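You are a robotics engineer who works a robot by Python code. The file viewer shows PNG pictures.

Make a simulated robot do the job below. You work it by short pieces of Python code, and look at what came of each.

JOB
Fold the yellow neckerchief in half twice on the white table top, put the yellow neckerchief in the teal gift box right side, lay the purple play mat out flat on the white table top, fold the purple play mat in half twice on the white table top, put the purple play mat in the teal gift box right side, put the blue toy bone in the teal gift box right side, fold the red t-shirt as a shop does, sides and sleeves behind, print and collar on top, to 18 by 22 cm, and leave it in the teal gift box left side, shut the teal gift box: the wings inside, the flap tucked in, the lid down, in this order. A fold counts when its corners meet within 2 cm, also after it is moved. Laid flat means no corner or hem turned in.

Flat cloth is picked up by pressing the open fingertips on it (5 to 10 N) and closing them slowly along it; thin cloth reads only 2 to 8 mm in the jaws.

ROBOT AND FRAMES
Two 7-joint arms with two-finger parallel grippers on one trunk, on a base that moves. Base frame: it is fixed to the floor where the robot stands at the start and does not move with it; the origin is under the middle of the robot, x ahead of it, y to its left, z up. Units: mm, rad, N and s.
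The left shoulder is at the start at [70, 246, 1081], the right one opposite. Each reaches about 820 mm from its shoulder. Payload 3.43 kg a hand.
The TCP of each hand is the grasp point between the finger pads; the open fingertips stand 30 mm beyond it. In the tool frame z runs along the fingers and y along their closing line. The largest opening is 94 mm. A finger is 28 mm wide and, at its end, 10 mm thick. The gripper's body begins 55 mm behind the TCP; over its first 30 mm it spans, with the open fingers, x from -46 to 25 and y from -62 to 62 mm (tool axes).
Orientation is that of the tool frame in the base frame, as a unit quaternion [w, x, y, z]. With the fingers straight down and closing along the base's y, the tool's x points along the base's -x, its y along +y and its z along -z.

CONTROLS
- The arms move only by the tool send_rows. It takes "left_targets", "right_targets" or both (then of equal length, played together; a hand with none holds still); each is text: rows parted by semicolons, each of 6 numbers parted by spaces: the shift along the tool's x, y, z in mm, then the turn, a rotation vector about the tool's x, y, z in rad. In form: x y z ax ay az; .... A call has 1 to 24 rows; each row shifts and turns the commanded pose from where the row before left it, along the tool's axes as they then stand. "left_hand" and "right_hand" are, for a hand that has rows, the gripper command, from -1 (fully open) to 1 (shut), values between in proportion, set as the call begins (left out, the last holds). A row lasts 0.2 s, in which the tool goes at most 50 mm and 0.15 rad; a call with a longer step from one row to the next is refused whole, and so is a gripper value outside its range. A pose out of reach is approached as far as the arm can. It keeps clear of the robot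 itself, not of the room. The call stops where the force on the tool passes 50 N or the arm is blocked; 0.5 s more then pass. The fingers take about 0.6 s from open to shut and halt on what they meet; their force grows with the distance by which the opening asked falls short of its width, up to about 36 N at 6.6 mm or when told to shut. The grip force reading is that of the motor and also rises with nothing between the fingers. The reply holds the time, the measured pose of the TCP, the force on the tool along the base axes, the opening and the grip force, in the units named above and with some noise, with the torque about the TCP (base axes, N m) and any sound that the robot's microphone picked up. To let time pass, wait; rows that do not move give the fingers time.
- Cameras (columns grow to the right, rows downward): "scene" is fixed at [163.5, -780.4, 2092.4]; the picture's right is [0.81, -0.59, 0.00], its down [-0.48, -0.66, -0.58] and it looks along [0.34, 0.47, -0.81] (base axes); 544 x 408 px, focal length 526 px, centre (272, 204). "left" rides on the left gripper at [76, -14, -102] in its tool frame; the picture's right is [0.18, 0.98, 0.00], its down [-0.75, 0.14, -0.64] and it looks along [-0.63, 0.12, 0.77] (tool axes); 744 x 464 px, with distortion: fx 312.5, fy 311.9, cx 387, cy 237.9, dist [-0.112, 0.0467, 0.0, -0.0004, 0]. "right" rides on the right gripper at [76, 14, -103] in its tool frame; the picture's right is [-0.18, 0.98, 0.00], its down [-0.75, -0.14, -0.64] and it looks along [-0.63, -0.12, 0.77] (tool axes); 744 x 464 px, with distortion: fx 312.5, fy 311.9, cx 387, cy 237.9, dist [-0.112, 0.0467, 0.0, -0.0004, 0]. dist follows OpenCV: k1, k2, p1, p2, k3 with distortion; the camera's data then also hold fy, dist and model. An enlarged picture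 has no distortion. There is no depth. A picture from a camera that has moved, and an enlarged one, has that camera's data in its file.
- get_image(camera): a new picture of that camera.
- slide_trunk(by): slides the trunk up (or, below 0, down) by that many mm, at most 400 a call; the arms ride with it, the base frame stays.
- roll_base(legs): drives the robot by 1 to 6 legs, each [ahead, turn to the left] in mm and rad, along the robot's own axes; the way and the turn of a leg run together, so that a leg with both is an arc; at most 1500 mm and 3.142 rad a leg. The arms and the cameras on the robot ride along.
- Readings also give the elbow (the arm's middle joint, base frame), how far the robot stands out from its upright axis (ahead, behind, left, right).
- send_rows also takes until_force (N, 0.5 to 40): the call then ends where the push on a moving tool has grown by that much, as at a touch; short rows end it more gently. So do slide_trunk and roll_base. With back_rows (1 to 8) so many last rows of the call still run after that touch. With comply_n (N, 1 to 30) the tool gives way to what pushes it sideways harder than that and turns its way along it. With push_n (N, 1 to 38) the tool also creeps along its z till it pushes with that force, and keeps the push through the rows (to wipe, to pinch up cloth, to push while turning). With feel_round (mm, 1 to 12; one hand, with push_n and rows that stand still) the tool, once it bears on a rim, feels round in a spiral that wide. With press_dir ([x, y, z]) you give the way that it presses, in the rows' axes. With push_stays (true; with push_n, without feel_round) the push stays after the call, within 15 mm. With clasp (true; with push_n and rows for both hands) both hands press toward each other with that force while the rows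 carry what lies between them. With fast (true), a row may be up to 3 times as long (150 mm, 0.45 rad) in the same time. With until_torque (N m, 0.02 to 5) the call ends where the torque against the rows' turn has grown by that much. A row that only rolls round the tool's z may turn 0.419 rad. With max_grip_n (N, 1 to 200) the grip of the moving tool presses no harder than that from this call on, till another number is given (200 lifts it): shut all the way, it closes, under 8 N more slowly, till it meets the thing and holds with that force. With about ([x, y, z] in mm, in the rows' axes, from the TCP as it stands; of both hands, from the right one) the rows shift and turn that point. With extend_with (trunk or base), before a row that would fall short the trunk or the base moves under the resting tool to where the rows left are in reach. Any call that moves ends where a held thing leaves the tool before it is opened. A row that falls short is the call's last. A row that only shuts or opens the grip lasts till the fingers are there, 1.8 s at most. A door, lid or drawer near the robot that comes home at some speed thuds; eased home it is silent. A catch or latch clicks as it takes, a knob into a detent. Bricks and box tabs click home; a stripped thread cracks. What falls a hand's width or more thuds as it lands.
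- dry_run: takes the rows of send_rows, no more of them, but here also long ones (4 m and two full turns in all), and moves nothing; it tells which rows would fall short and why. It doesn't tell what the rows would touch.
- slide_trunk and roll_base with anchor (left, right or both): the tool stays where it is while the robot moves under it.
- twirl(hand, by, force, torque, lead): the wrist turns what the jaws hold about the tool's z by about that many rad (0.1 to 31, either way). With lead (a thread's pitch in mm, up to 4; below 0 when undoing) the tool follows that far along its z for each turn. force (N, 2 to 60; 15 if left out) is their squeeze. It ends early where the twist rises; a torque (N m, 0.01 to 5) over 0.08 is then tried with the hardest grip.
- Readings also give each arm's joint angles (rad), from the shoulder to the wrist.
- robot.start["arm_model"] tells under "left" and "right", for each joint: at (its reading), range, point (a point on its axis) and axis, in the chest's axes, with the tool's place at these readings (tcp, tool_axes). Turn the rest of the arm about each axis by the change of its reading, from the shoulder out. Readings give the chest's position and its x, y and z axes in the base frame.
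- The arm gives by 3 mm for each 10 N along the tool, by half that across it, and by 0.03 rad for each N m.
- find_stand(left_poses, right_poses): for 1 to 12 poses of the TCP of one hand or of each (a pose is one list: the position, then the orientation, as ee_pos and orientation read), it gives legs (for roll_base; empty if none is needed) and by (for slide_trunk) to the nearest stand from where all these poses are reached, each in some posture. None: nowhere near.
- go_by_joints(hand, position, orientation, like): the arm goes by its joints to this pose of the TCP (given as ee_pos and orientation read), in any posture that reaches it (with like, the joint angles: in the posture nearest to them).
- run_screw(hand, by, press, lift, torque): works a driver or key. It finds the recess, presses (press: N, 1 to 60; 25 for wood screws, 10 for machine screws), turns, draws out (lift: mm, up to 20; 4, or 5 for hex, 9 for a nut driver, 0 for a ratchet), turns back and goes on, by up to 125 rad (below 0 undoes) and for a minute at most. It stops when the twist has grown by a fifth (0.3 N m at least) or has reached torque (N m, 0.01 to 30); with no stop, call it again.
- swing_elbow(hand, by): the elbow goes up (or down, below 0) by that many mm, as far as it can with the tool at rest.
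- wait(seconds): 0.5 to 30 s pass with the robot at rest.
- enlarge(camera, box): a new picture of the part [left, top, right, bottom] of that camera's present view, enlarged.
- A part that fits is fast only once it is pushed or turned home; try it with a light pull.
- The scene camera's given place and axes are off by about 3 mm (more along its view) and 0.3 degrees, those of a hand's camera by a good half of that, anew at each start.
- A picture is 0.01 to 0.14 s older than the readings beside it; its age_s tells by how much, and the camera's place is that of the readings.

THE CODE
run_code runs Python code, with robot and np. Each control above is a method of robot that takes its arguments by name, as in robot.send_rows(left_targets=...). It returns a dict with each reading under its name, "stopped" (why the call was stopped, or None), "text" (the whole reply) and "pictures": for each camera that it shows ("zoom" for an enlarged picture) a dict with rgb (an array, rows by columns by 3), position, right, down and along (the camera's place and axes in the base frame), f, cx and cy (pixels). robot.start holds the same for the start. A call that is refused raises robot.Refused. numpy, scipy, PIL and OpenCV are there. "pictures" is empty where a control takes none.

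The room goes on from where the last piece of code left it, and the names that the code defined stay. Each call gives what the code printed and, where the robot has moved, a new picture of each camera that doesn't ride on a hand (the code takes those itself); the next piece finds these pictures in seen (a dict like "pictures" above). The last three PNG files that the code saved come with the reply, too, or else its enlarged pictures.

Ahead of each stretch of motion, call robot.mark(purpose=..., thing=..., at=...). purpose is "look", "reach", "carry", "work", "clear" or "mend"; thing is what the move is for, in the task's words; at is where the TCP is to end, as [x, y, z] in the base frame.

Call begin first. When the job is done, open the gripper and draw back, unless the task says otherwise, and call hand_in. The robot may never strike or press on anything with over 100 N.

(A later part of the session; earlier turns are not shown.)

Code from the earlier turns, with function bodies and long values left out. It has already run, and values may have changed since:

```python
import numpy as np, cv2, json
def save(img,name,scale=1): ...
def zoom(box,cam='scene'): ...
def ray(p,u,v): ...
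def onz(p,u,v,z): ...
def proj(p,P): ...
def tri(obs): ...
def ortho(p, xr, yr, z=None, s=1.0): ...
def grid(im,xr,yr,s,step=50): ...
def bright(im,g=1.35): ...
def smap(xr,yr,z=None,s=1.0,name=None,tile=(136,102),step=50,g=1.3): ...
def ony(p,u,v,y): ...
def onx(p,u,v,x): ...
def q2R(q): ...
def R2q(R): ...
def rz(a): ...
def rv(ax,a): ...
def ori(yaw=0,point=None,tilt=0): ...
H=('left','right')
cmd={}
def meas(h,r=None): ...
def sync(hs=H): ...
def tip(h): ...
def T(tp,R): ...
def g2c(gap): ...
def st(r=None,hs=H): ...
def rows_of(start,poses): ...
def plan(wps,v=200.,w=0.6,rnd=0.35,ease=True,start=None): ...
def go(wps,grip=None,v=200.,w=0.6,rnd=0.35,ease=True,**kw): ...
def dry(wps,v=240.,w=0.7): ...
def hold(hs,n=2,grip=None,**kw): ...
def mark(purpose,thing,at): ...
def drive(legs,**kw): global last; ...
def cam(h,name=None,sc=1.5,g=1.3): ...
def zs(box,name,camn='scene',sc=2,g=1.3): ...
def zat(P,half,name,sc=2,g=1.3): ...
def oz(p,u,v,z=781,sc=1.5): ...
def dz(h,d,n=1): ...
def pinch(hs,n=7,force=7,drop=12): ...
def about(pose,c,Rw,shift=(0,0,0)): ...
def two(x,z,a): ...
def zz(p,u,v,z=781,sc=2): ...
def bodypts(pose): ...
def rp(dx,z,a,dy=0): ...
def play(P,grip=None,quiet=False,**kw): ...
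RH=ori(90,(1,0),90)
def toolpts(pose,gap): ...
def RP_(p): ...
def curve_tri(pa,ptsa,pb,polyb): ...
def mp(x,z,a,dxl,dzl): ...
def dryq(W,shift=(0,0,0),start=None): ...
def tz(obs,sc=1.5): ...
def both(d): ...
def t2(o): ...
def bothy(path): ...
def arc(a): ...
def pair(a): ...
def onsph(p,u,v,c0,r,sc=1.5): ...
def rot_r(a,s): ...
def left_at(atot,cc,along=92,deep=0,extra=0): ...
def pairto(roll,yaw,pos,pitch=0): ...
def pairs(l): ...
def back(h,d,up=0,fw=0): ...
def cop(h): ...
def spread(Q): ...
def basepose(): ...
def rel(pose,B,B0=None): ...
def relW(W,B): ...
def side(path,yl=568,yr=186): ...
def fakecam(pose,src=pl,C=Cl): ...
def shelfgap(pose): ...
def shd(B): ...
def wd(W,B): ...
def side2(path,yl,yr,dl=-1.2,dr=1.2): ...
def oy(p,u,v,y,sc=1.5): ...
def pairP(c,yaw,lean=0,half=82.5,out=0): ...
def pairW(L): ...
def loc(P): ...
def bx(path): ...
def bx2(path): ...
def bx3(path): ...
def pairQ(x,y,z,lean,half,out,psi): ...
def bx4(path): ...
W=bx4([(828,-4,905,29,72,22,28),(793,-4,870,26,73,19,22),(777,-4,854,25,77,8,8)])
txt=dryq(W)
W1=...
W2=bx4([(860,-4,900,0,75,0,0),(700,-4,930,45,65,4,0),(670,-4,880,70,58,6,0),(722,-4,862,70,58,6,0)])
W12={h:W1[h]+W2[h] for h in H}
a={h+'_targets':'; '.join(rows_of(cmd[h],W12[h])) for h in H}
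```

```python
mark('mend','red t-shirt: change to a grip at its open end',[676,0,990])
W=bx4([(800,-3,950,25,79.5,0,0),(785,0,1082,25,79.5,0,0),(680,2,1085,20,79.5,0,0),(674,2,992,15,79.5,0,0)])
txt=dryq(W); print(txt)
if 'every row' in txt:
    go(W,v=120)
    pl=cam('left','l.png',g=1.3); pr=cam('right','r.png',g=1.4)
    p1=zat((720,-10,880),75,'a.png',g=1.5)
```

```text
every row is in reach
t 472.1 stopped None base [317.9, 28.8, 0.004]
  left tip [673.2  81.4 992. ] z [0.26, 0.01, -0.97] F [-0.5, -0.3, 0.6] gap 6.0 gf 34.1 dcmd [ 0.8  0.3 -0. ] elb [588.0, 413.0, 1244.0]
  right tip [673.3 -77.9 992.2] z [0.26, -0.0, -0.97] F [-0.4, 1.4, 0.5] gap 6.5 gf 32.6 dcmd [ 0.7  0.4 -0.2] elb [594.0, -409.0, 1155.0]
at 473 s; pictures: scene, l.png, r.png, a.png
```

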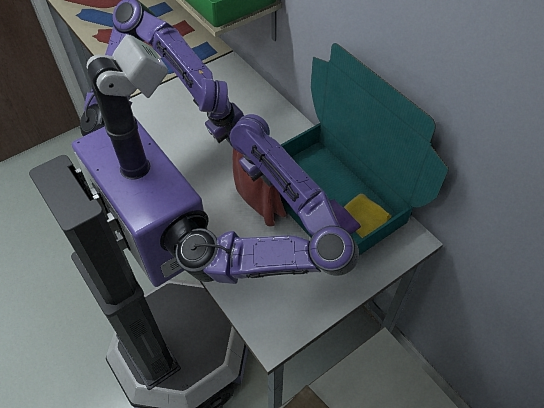

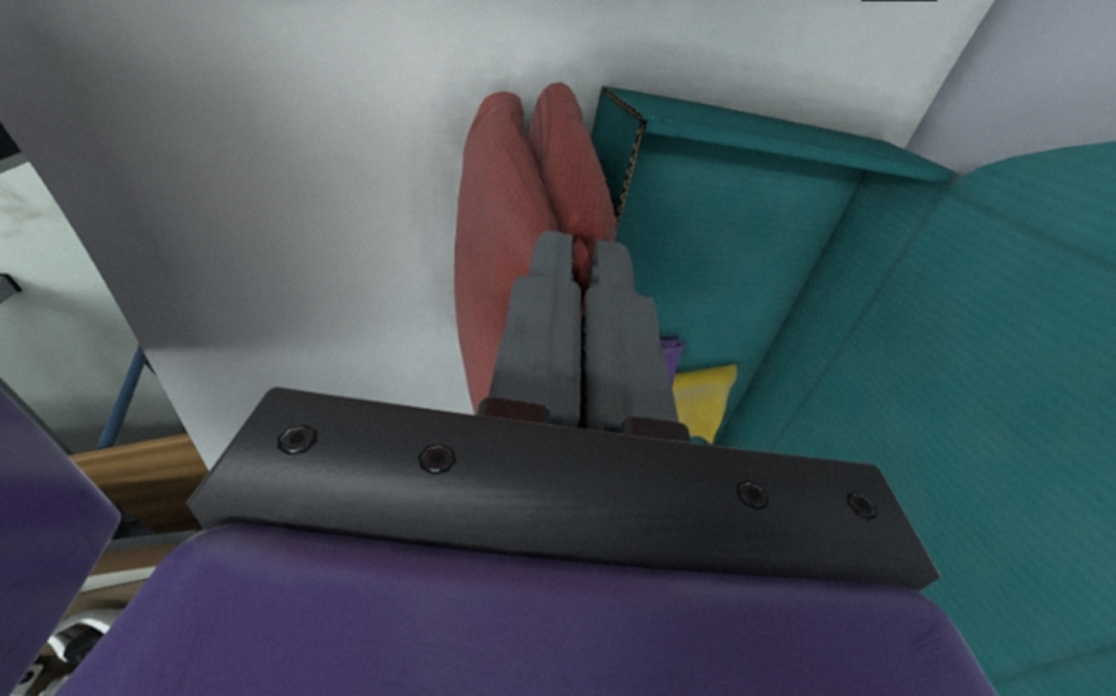

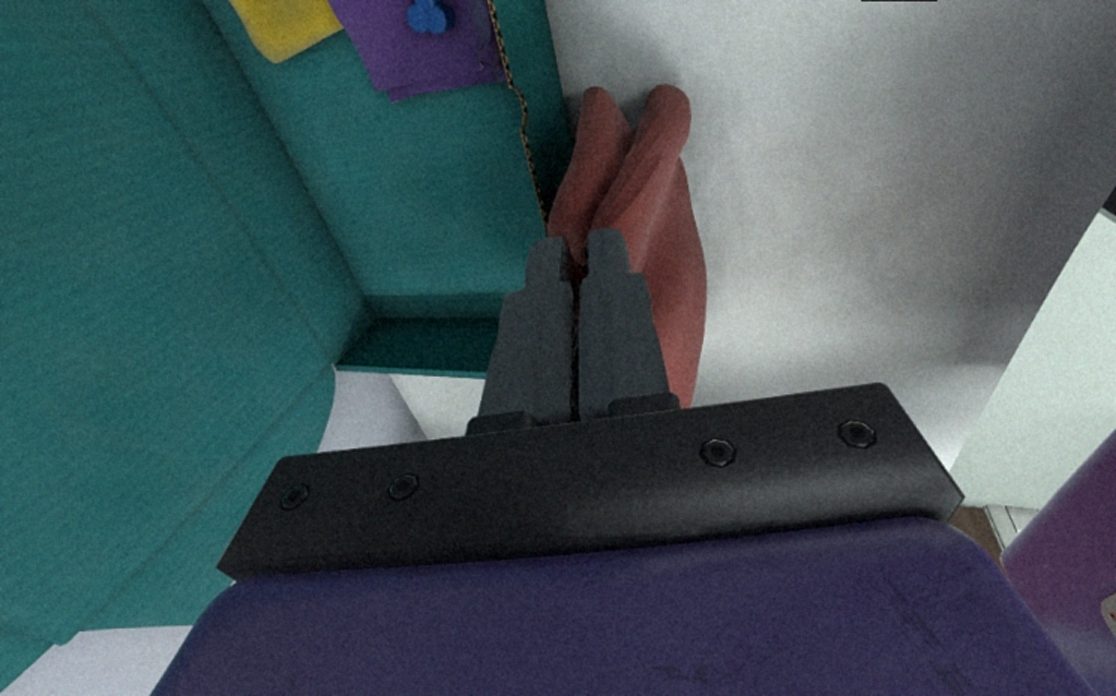

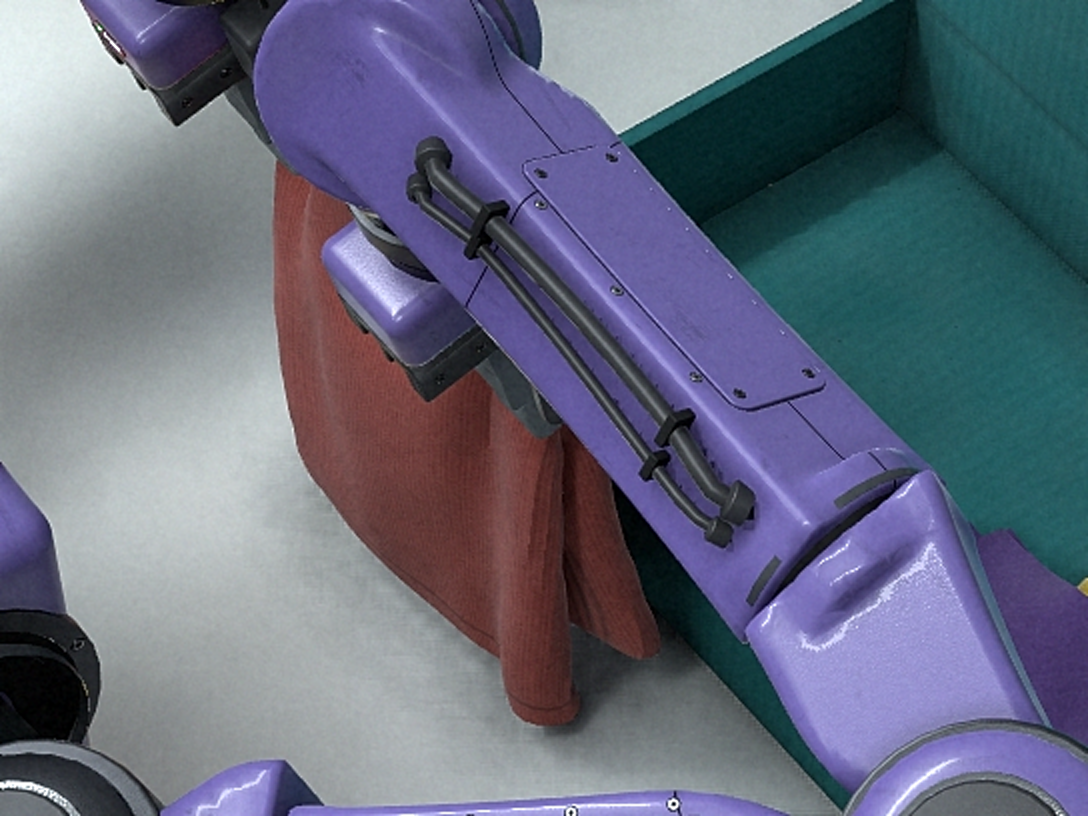

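```python
mark('mend','red t-shirt: change to a grip at its open end',[868,-6,830])
W=bx4([(760,-2,982,5,79.5,0,0),(830,-5,940,-3,79.5,0,0),(862,-6,885,-9,79.5,0,0),(868,-6,832,-12,79.5,0,0)])
txt=dryq(W); print(txt)
if 'every row' in txt:
    go(W,v=100)
    pl=cam('left','l.png',g=1.4); pr=cam('right','r.png',g=1.6)
    p1=zat((770,-10,840),60,'a.png',g=1.5)
```

```text
every row is in reach
t 476.5 stopped None base [317.9, 28.8, 0.004]
  left tip [867.8  73.9 832.2] z [-0.21, 0.0, -0.98] F [0.0, 0.6, 0.3] gap 6.0 gf 33.5 dcmd [ 0.2 -0.4 -0.3] elb [677.0, 305.0, 1106.0]
  right tip [867.9 -85.8 831.8] z [-0.21, 0.01, -0.98] F [1.0, -0.4, 0.6] gap 6.2 gf 32.4 dcmd [0.1 0.5 0.1] elb [662.0, -309.0, 1048.0]
at 477 s; pictures: scene, l.png, r.png, a.png
```

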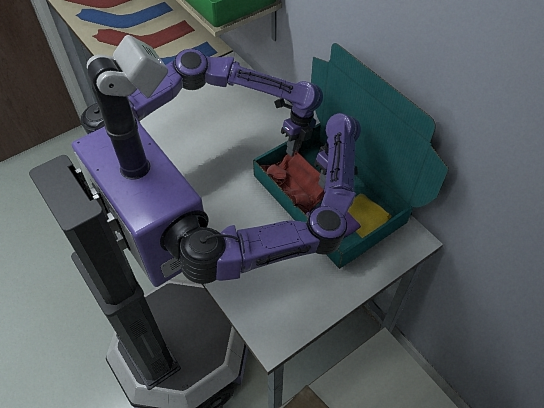

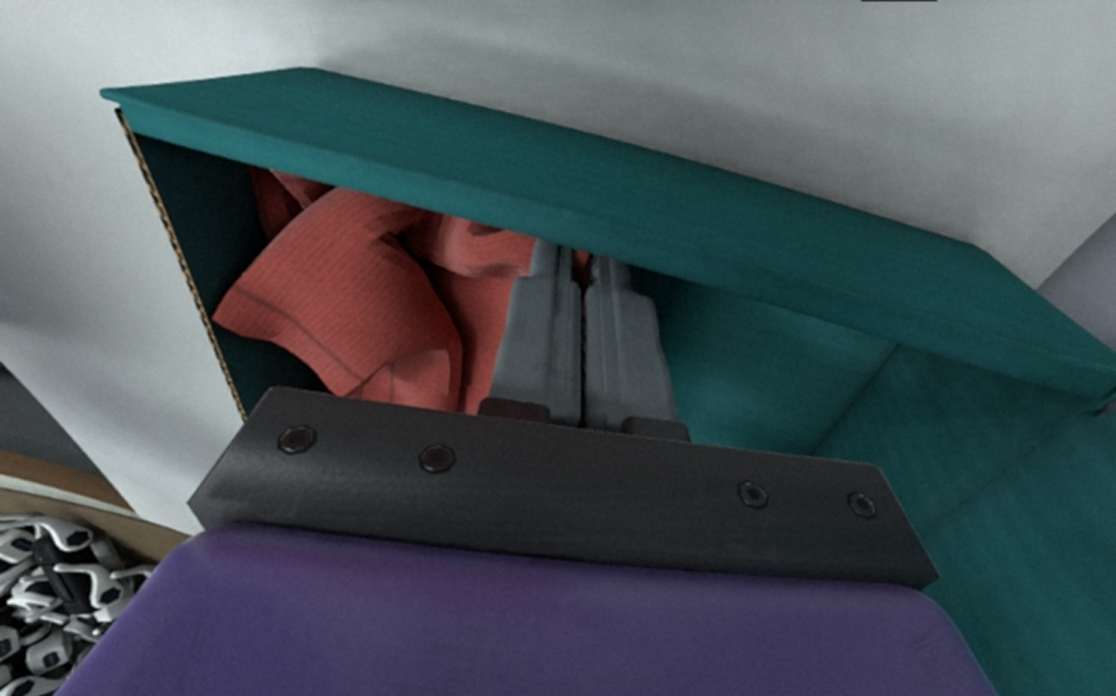

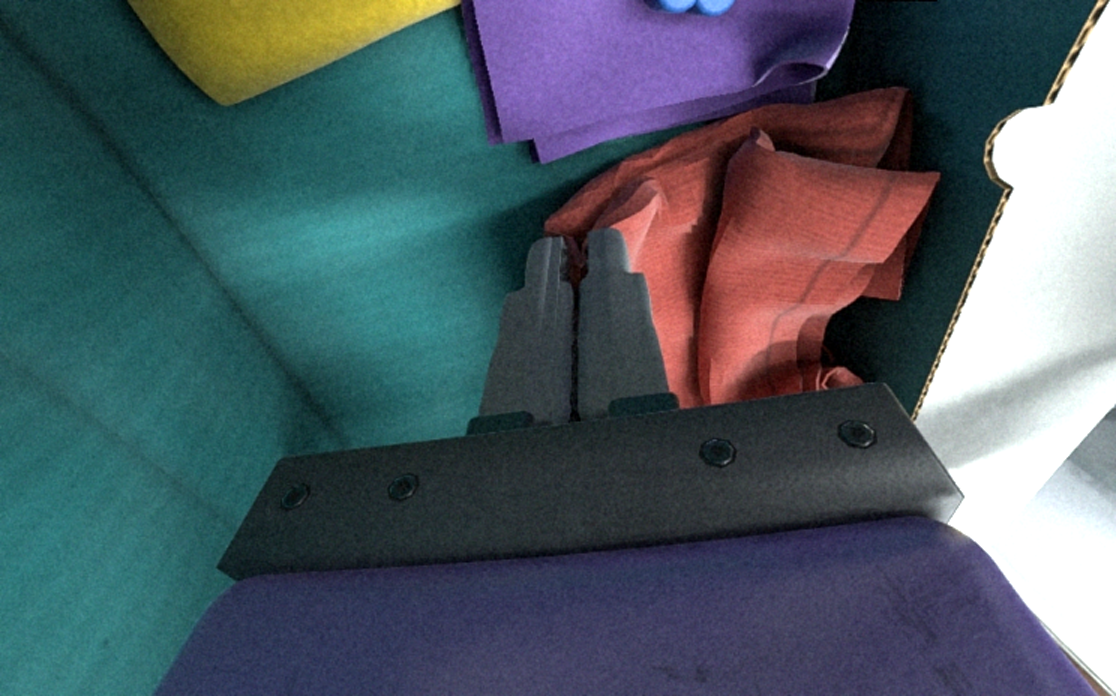

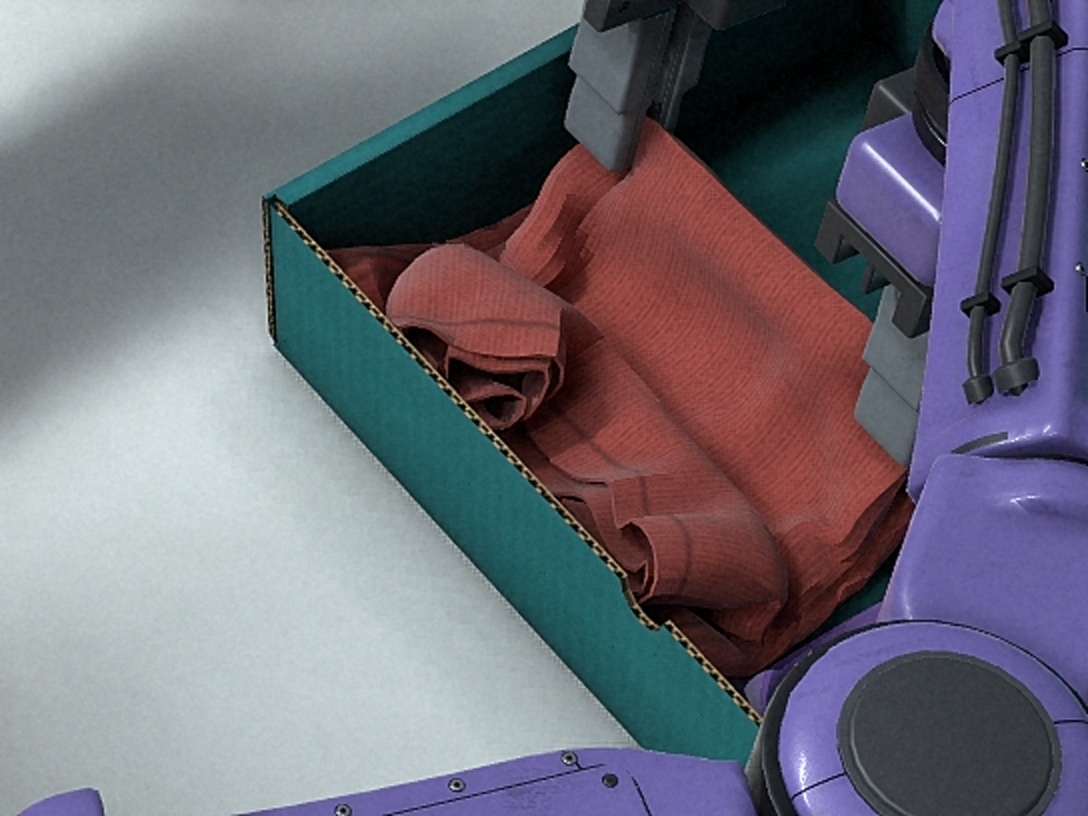

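```python
mark('mend','red t-shirt: change to a grip at its open end',[740,0,1088])
W=bx4([(815,-2,925,0,79.5,0,0),(785,0,1010,8,79.5,0,0),(775,0,1088,12,79.5,0,0),(720,0,1092,12,79.5,0,0)])
txt=dryq(W); print(txt)
if 'every row' in txt:
    go(W,v=110)
    pl=cam('left','l.png',g=1.4); pr=cam('right','r.png',g=1.6)
    p1=zat((760,-10,960),80,'a.png',g=1.5)
print(np.round(RH,2))
```

```text
every row is in reach
t 481.2 stopped None base [317.9, 28.8, 0.004]
  left tip [ 719.7   80.2 1092.3] z [0.21, 0.0, -0.98] F [-0.3, -0.1, 0.5] gap 6.0 gf 33.6 dcmd [ 0.3 -0.7 -0.4] elb [574.0, 398.0, 1270.0]
  right tip [ 719.7  -79.9 1091.8] z [0.21, -0.0, -0.98] F [0.3, 1.0, 0.1] gap 6.2 gf 31.6 dcmd [0.3 0.4 0.2] elb [591.0, -388.0, 1202.0]
[[-0. -0.  1.]
 [-1.  0.  0.]
 [-0. -1. -0.]]
at 482 s; pictures: scene, l.png, r.png, a.png
```

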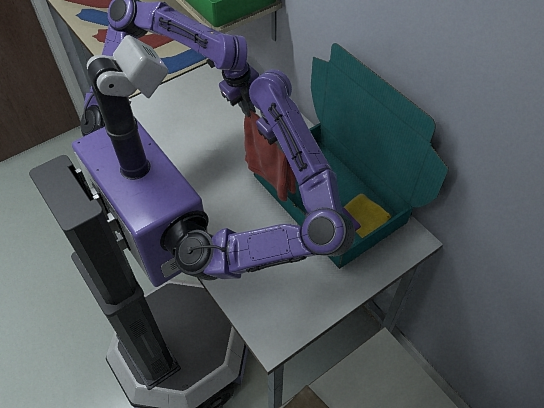

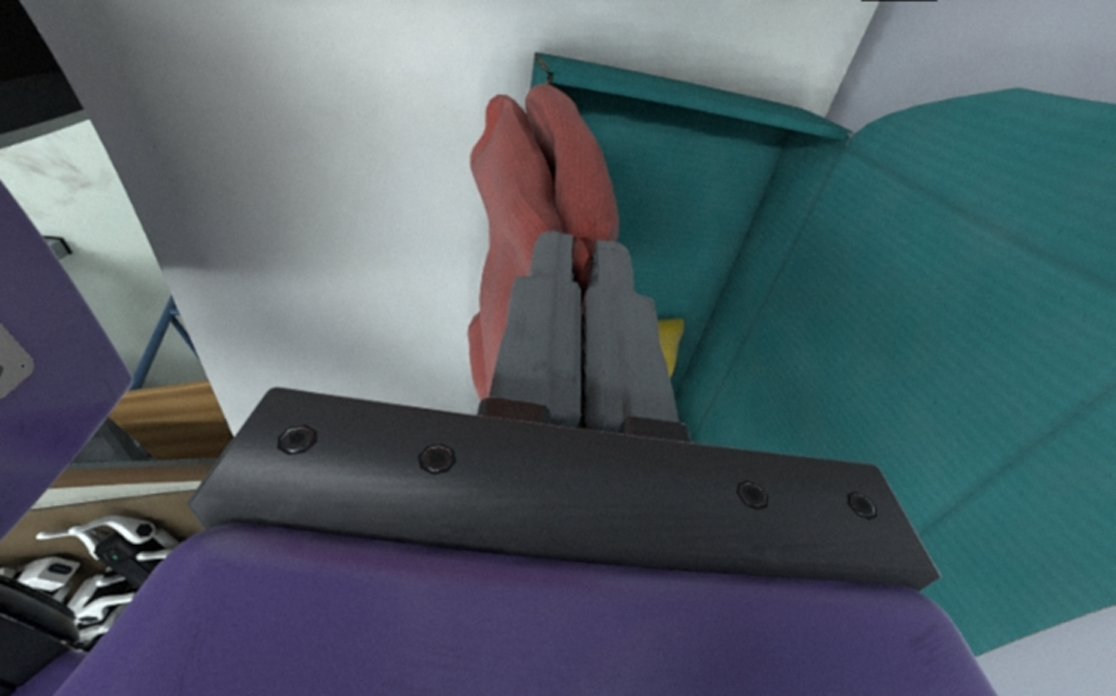

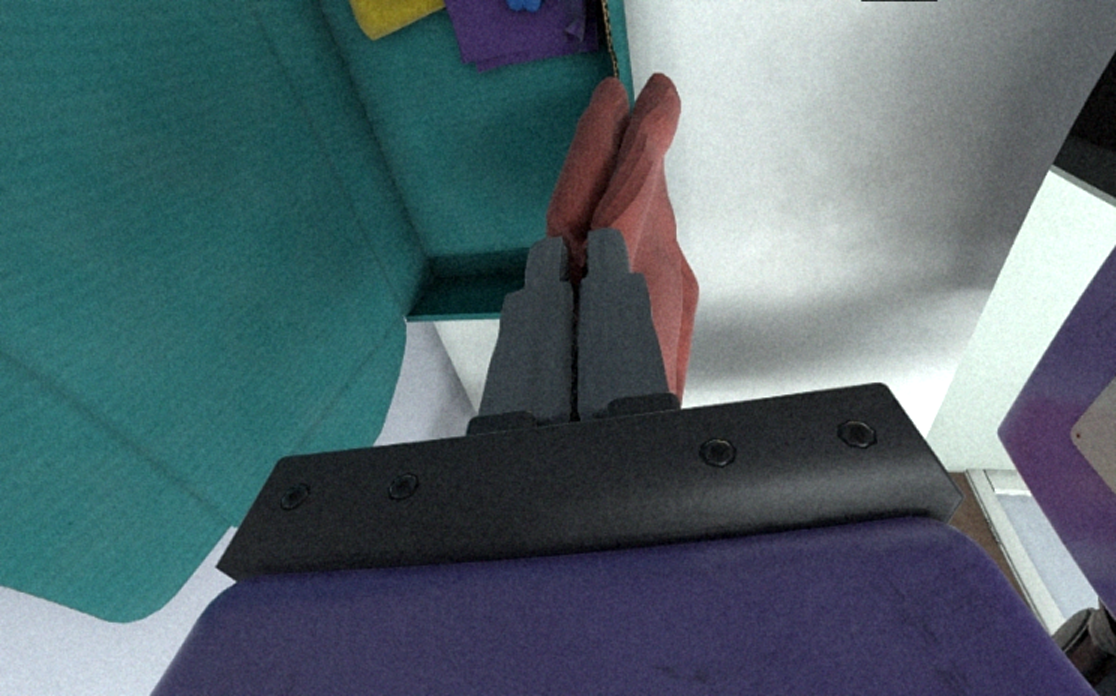

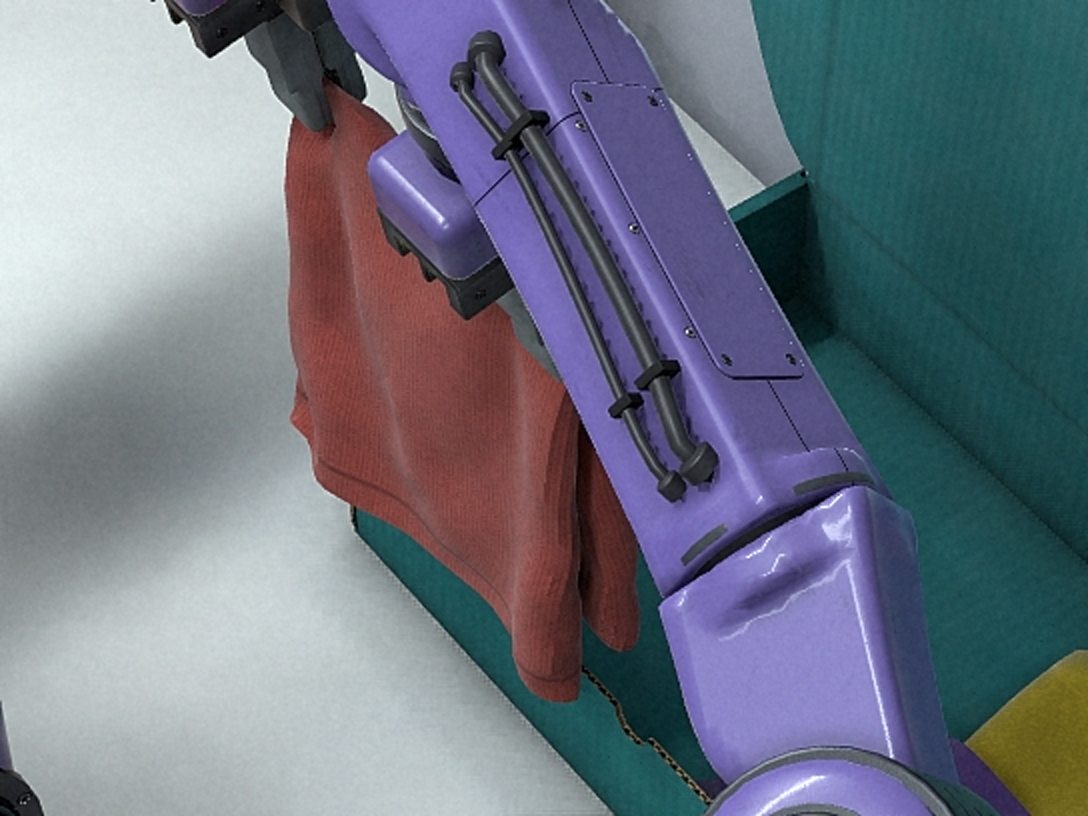

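```python
B3=[20,30,0]; YT=15
W1=bx4([(360,YT,1010,5,79.5,0,0),(345,YT,900,0,79.5,0,0),(420,YT,860,-8,79.5,0,0),(470,YT,808,-15,79.5,0,0),(565,YT,800,-20,79.5,0,0),(590,YT,840,-10,79.5,0,0),(420,YT,880,40,70,3,0),(345,YT,800,80,62,6,0),(398,YT,788,80,62,6,0),(450,YT,900,60,62,6,0),(480,YT,1080,15,62,6,0)])
Wr=relW(W1,B3)
a={h+'_targets':'; '.join(rows_of(cmd[h],Wr[h])) for h in H}
txt=robot.dry_run(**a)['text']; print(txt); print(wd(W1,B3))
if 'every row' in txt:
    mark('mend','red t-shirt: change to a grip at its open end',[422,0,1092])
    drive([[-298,0]])
    print(basepose())
    pl=cam('left','l.png',g=1.3); pr=cam('right','r.png',g=1.4)
    p1=zat((860,-180,790),45,'a.png',g=1.6)
```

```text
left hand would fall short: row 8, 9 (row 8: joint 4 at its end (1 is at the shoulder); short by 116.0 mm and 0.628 rad; another posture of the arm reaches the last pose; with extend_with the robot looks for a place from which the rows are in reach)
right hand would fall short: row 7, 8, 9, 10, 11 (row 7: joint 4 at its end (1 is at the shoulder); short by 8.0 mm and 0.035 rad; another posture of the arm reaches the last pose; with extend_with the robot looks for a place from which the rows are in reach)
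{'left': [343, 315, 403, 476, 584, 568, 262, 302, 323, 255, 431], 'right': [328, 299, 391, 466, 575, 559, 243, 286, 308, 235, 420]}
at 482 s; pictures: scene
```

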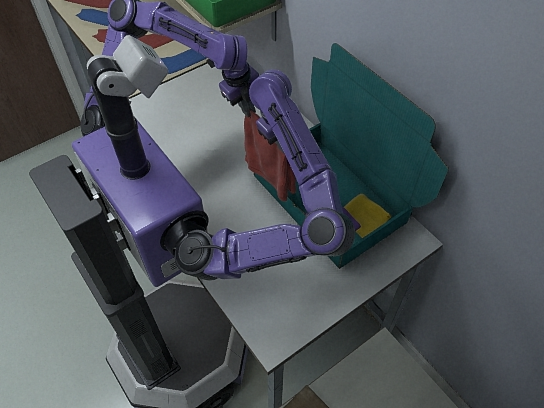

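```python
B3=[0,30,0]; YT=30
W1=bx4([(360,YT,1010,5,79.5,0,0),(345,YT,900,0,79.5,0,0),(420,YT,860,-5,79.5,0,0),(470,YT,808,-10,79.5,0,0),(565,YT,800,-12,79.5,0,0),(585,YT,840,-5,79.5,0,0),(520,YT,855,22,72,2,0),(430,YT,835,55,66,4,0),(350,YT,795,80,62,6,0),(398,YT,788,80,62,6,0),(480,YT,870,55,62,6,0),(520,YT,1000,25,62,6,0),(500,YT,1080,10,62,6,0)])
Wr=relW(W1,B3)
a={h+'_targets':'; '.join(rows_of(cmd[h],Wr[h])) for h in H}
txt=robot.dry_run(**a)['text']; print(txt); print(wd(W1,B3))
```

```text
every row is in reach
{'left': [350, 323, 404, 472, 569, 559, 404, 272, 302, 321, 294, 409, 474], 'right': [350, 323, 404, 472, 569, 559, 404, 272, 302, 321, 294, 409, 474]}
at 482 s; pictures: scene
```

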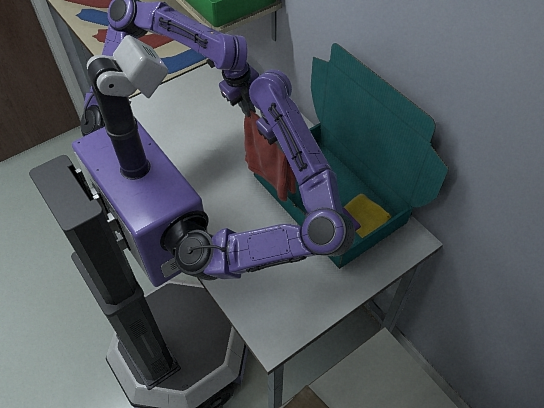

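```python
mark('mend','red t-shirt: change to a grip at its open end',[402,0,1092])
drive([[-318,0]])
print(basepose())
mark('mend','red t-shirt: change to a grip at its open end',[520,YT,803])
W=bx4([(348,YT,1020,5,79.5,0,0),(345,YT,905,0,79.5,0,0),(420,YT,860,-5,79.5,0,0),(465,YT,812,-10,79.5,0,0),(520,YT,803,-12,79.5,0,0)])
txt=dryq(W); print(txt)
if 'every row' in txt:
    go(W,v=[140,140,100,90,80])
    pl=cam('left','l.png',g=1.3); pr=cam('right','r.png',g=1.4)
    p1=zat((470,30,790),60,'a.png',g=1.4)
```

```text
t 484.4 stopped None base [0.3, 32.5, -0.001]
  left tip [ 400.5   79.9 1092.7] z [0.21, 0.0, -0.98] F [-1.0, 0.2, 1.0] gap 6.0 gf 33.1 dcmd [0. 0. 0.] elb [256.0, 398.0, 1270.0]
  right tip [ 400.8  -79.7 1092.4] z [0.21, -0.0, -0.98] F [0.3, 1.0, 0.2] gap 6.2 gf 31.7 dcmd [0. 0. 0.] elb [273.0, -387.0, 1202.0]
[-0.7 29.8 -0. ]
every row is in reach
t 489.1 stopped None base [0.3, 32.5, -0.001]
  left tip [520.2 109.  802.3] z [-0.2, 0.0, -0.98] F [0.4, 0.5, 0.8] gap 5.8 gf 33.7 dcmd [-0.1  0.6  0.6] elb [350.0, 354.0, 1100.0]
  right tip [520.4 -49.7 802.3] z [-0.2, 0.0, -0.98] F [0.6, -0.3, 0.2] gap 6.2 gf 31.8 dcmd [-0.3  0.3  0.6] elb [345.0, -303.0, 1040.1]
at 491 s; pictures: scene, l.png, r.png, a.png
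```

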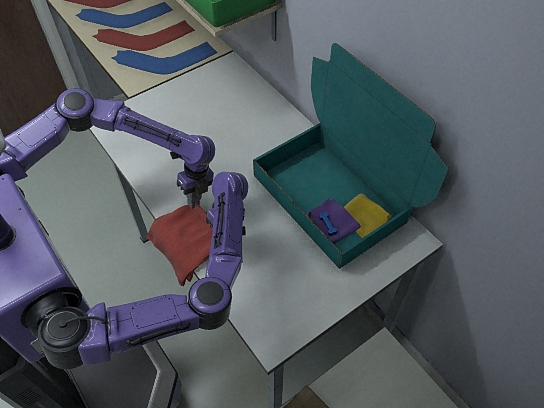

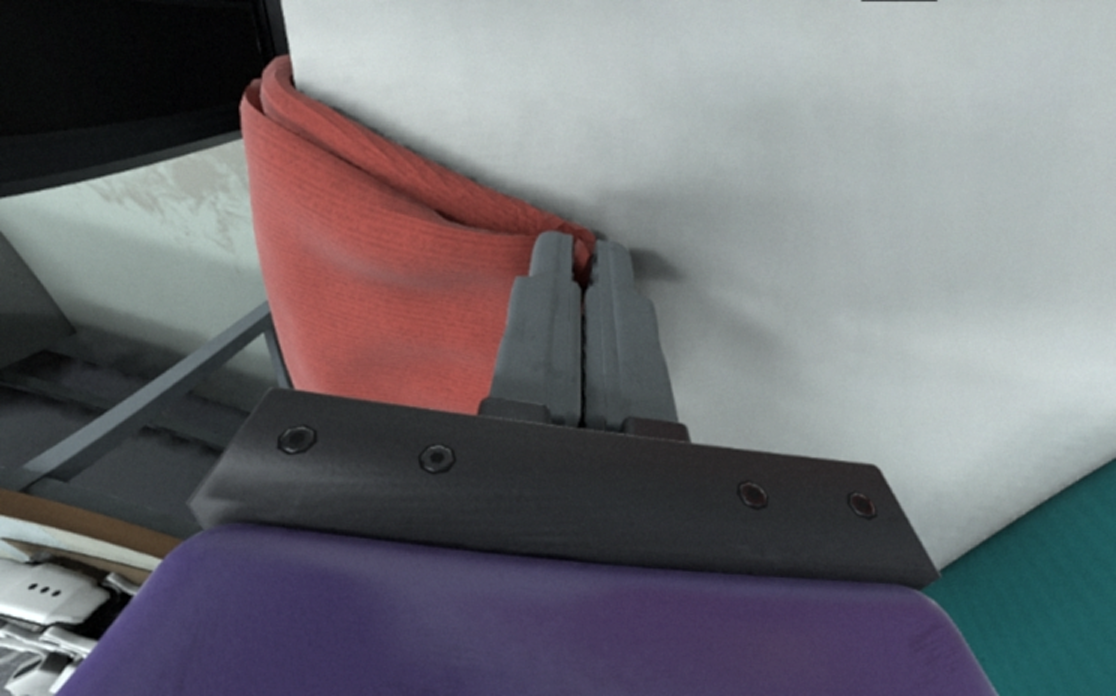

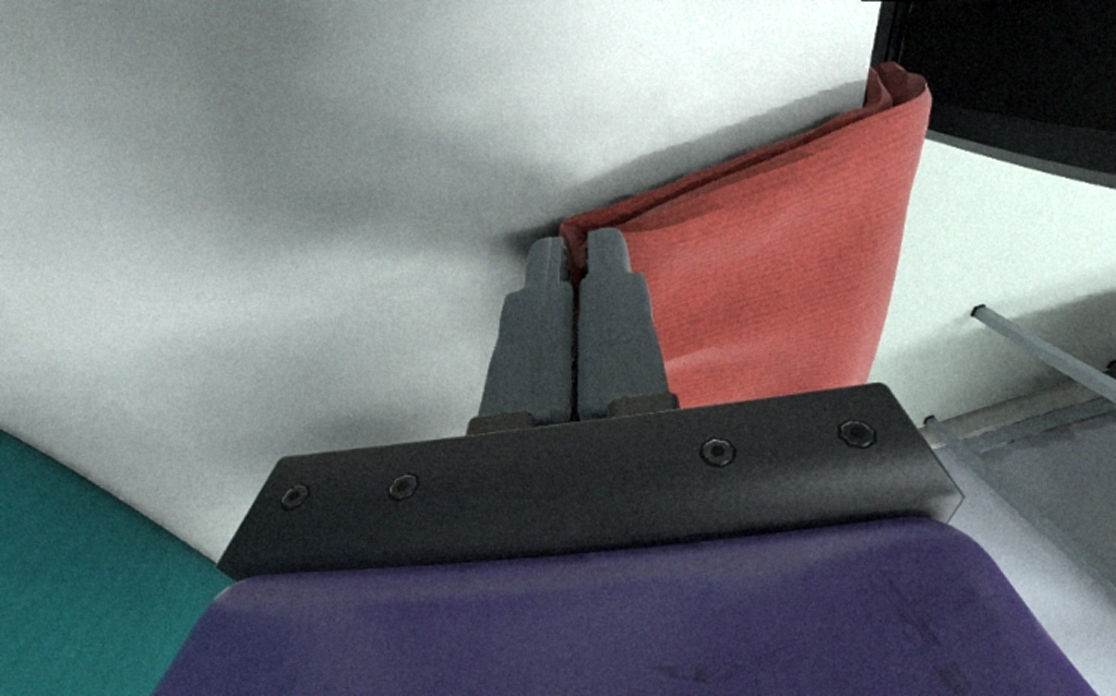

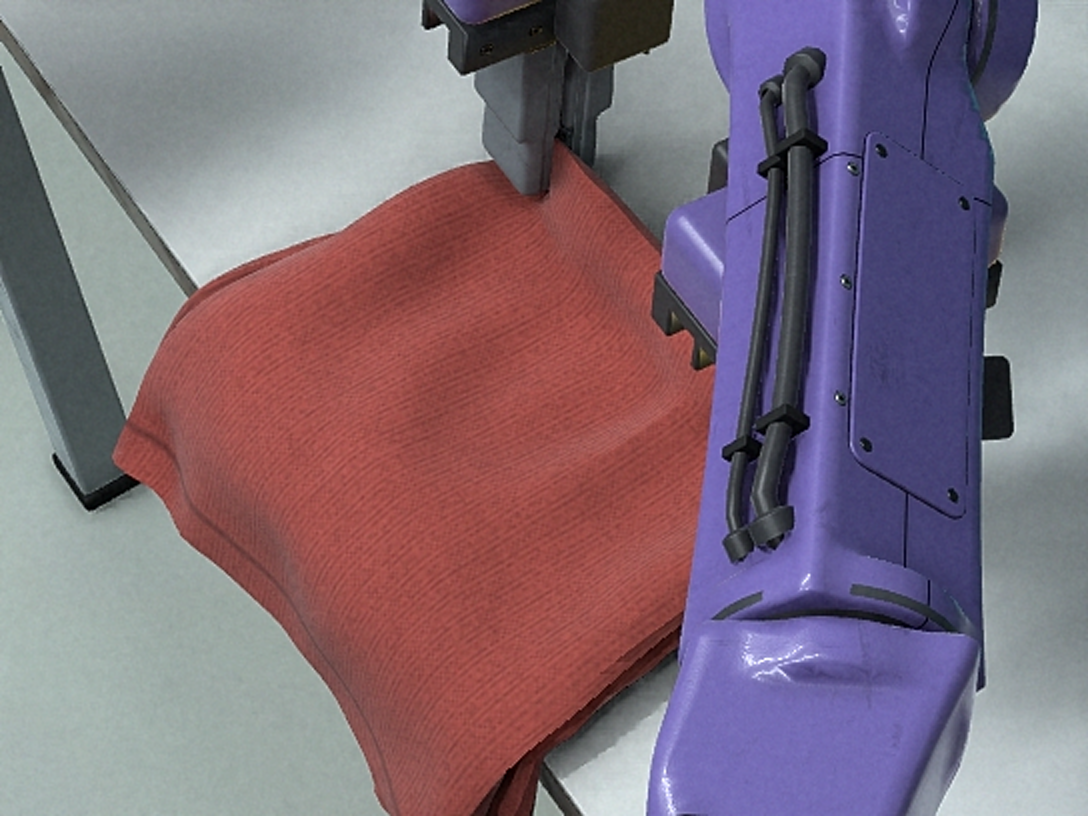

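```python
for z in (775,785,795): print(z,'collar half L',oz(pl,280,57,z),oz(pl,300,95,z),'R',oz(pr,872,70,z),oz(pr,866,105,z),'hem half L',oz(pl,245,90,z),'R',oz(pr,928,85,z))
print('table edge',oz(pl,285,20,780),oz(pr,878,20,780))
print('hem corner L',t2([(pl,252,80,1.5),(p1,113,460,2)]))
zs([120,10,320,160],'z.png',camn='left',g=1.5); zs([480,10,680,160],'z2.png',camn='right',g=1.6)
zat((400,-50,770),35,'a.png',g=1.7)
```

```text
775 collar half L [398.4 148.4 775. ] [403.9 137.4 775. ] R [400.8 -85.4 775. ] [400.8 -73.8 775. ] hem half L [380.9 134.7 775. ] R [375.5 -75.7 775. ]
785 collar half L [406.9 150.7 785. ] [412.  140.4 785. ] R [409.  -87.9 785. ] [409.1 -77.1 785. ] hem half L [390.5 137.8 785. ] R [385.4 -78.8 785. ]
795 collar half L [415.3 153.  795. ] [420.1 143.3 795. ] R [417.3 -90.4 795. ] [417.4 -80.3 795. ] hem half L [400.  140.9 795. ] R [395.2 -82.  795. ]
table edge [407.1 160.7 780. ] [ 406.  -101.1  780. ]
hem corner L (array([354.9, 129.2, 742.3]), [0.2, 0.2])
at 491 s; pictures: z.png, z2.png, a.png
```

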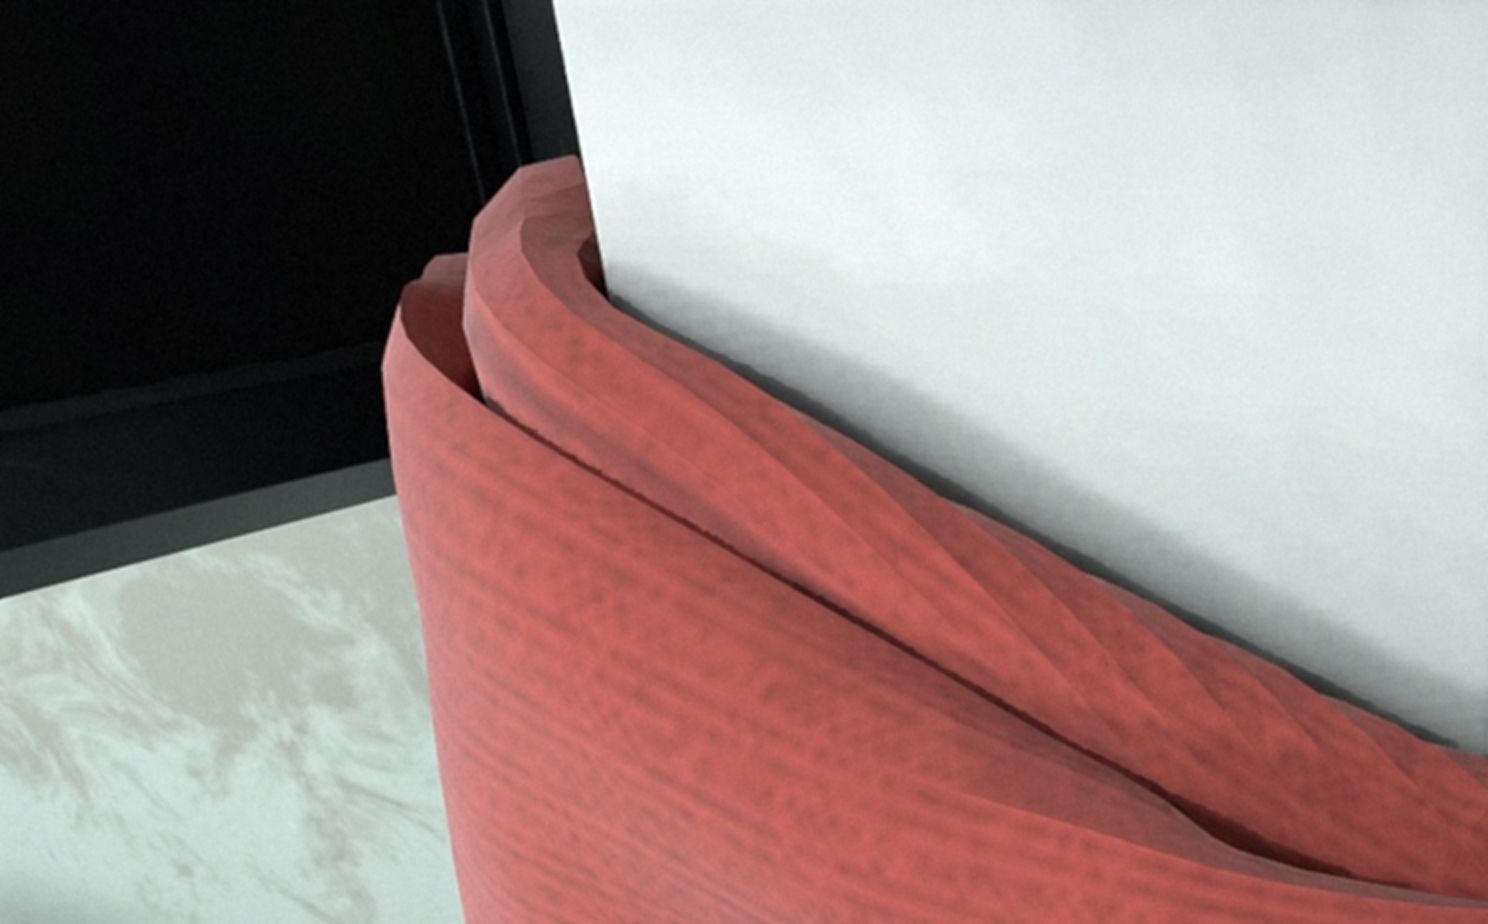

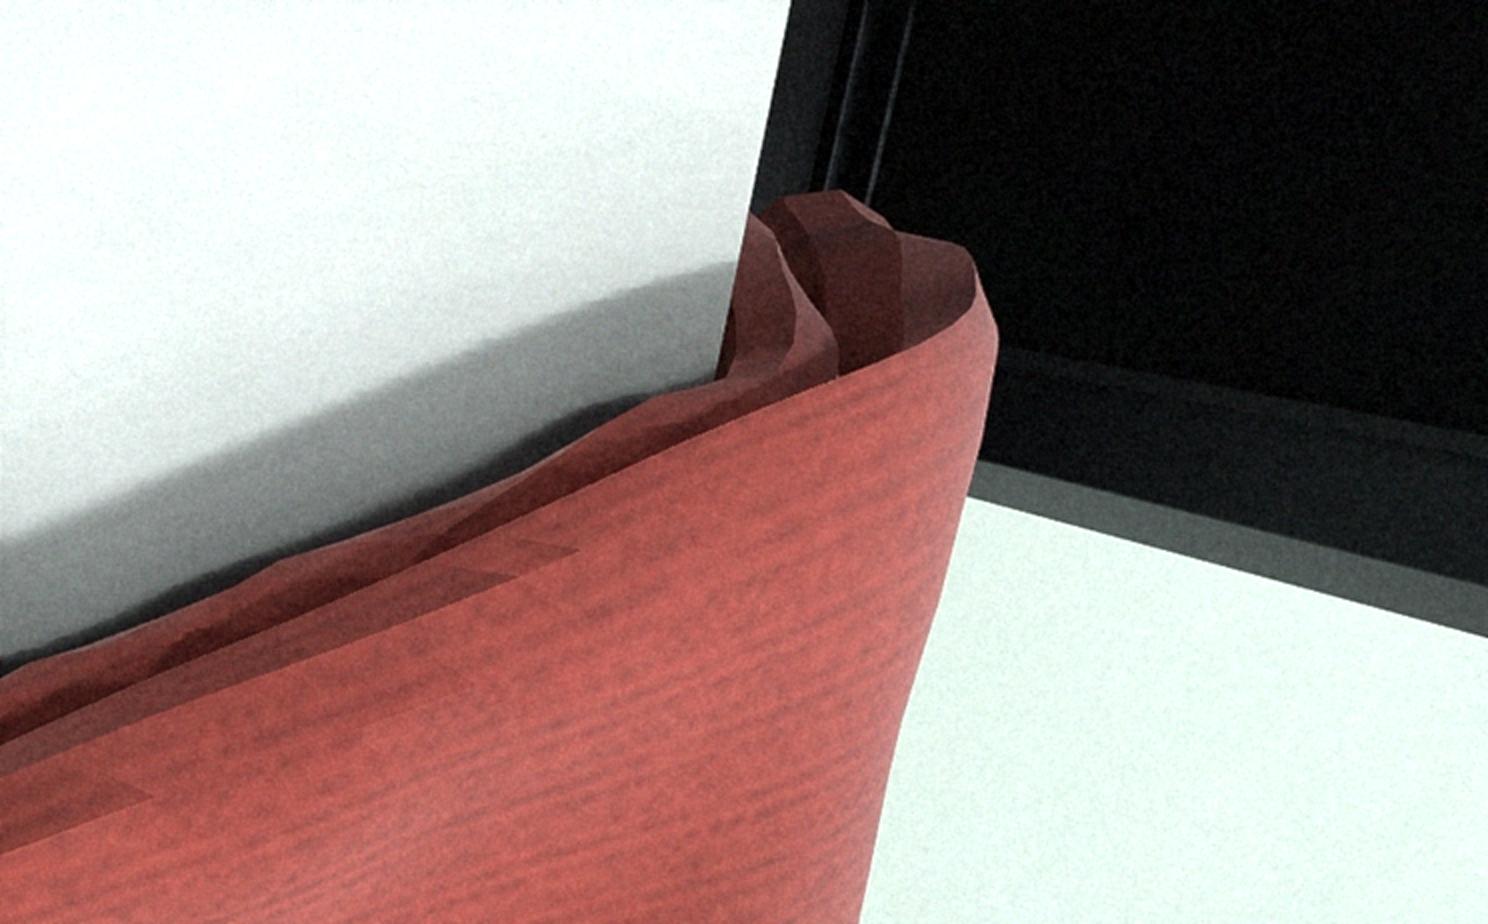

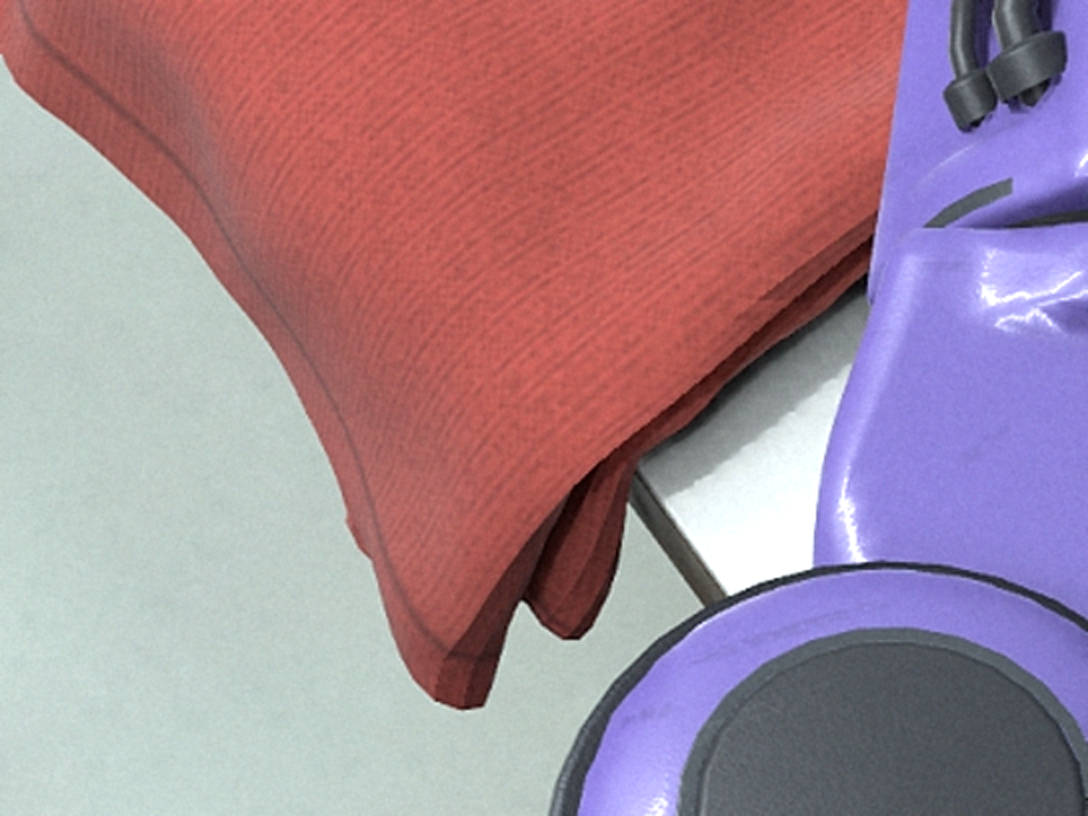

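```python
p2=zat((400,-50,770),35,'a.png',g=1.7)
print('sh R',t2([(pr,872,70,1.5),(p2,570,638,2)]),'hem R',t2([(pr,893,63,1.5),(p2,465,708,2)]))
YL=235
W=bx4([(440,YT,845,-5,79.5,0,0),(372,YT+25,885,0,79.5,0,0),(365,YL-20,890,0,79.5,0,0),(420,YL,855,-3,79.5,0,0),(468,YL,812,-5,79.5,0,0),(530,YL,802,-5,79.5,0,0)])
txt=dryq(W); print(txt,wd(W,basepose()))
W2=bx4([(560,YL,802,-2,79.5,0,0),(562,YL,845,0,79.5,0,0),(520,YL,855,22,85,0,0),(430,YL,835,55,88,0,0),(335,YL,770,85,88,0,0),(378,YL,765,85,88,0,0),(470,YL,890,55,88,0,0),(590,YL,975,20,88,0,0)])
a={h+'_targets':'; '.join(rows_of(cmd[h],W[h]+W2[h])) for h in H}
print(robot.dry_run(**a)['text']); print(wd(W2,basepose()))
```

```text
sh R (array([382.6, -80.5, 752.4]), [0.9, 0.9]) hem R (array([361.9, -76.8, 740.4]), [0.5, 0.5])
every row is in reach {'left': [423, 333, 296, 363, 421, 483], 'right': [423, 358, 460, 518, 560, 609]}
left hand would fall short: row 10, 11, 12, 13 (row 10: joint 4 at its end (1 is at the shoulder); short by 34.0 mm and 0.175 rad; another posture of the arm reaches the last pose; with extend_with the robot looks for a place from which the rows are in reach)
right hand would fall short: row 7, 11, 12 (row 7: the arm would meet the robot's body; short by 6.0 mm and 0.017 rad; the last pose is in reach with the trunk moved by -100.0 mm; with extend_with the robot looks for a place from which the rows are in reach)
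{'left': [502, 493, 370, 220, 299, 313, 233, 457], 'right': [623, 616, 519, 422, 468, 477, 429, 583]}
at 491 s; pictures: scene, a.png
```

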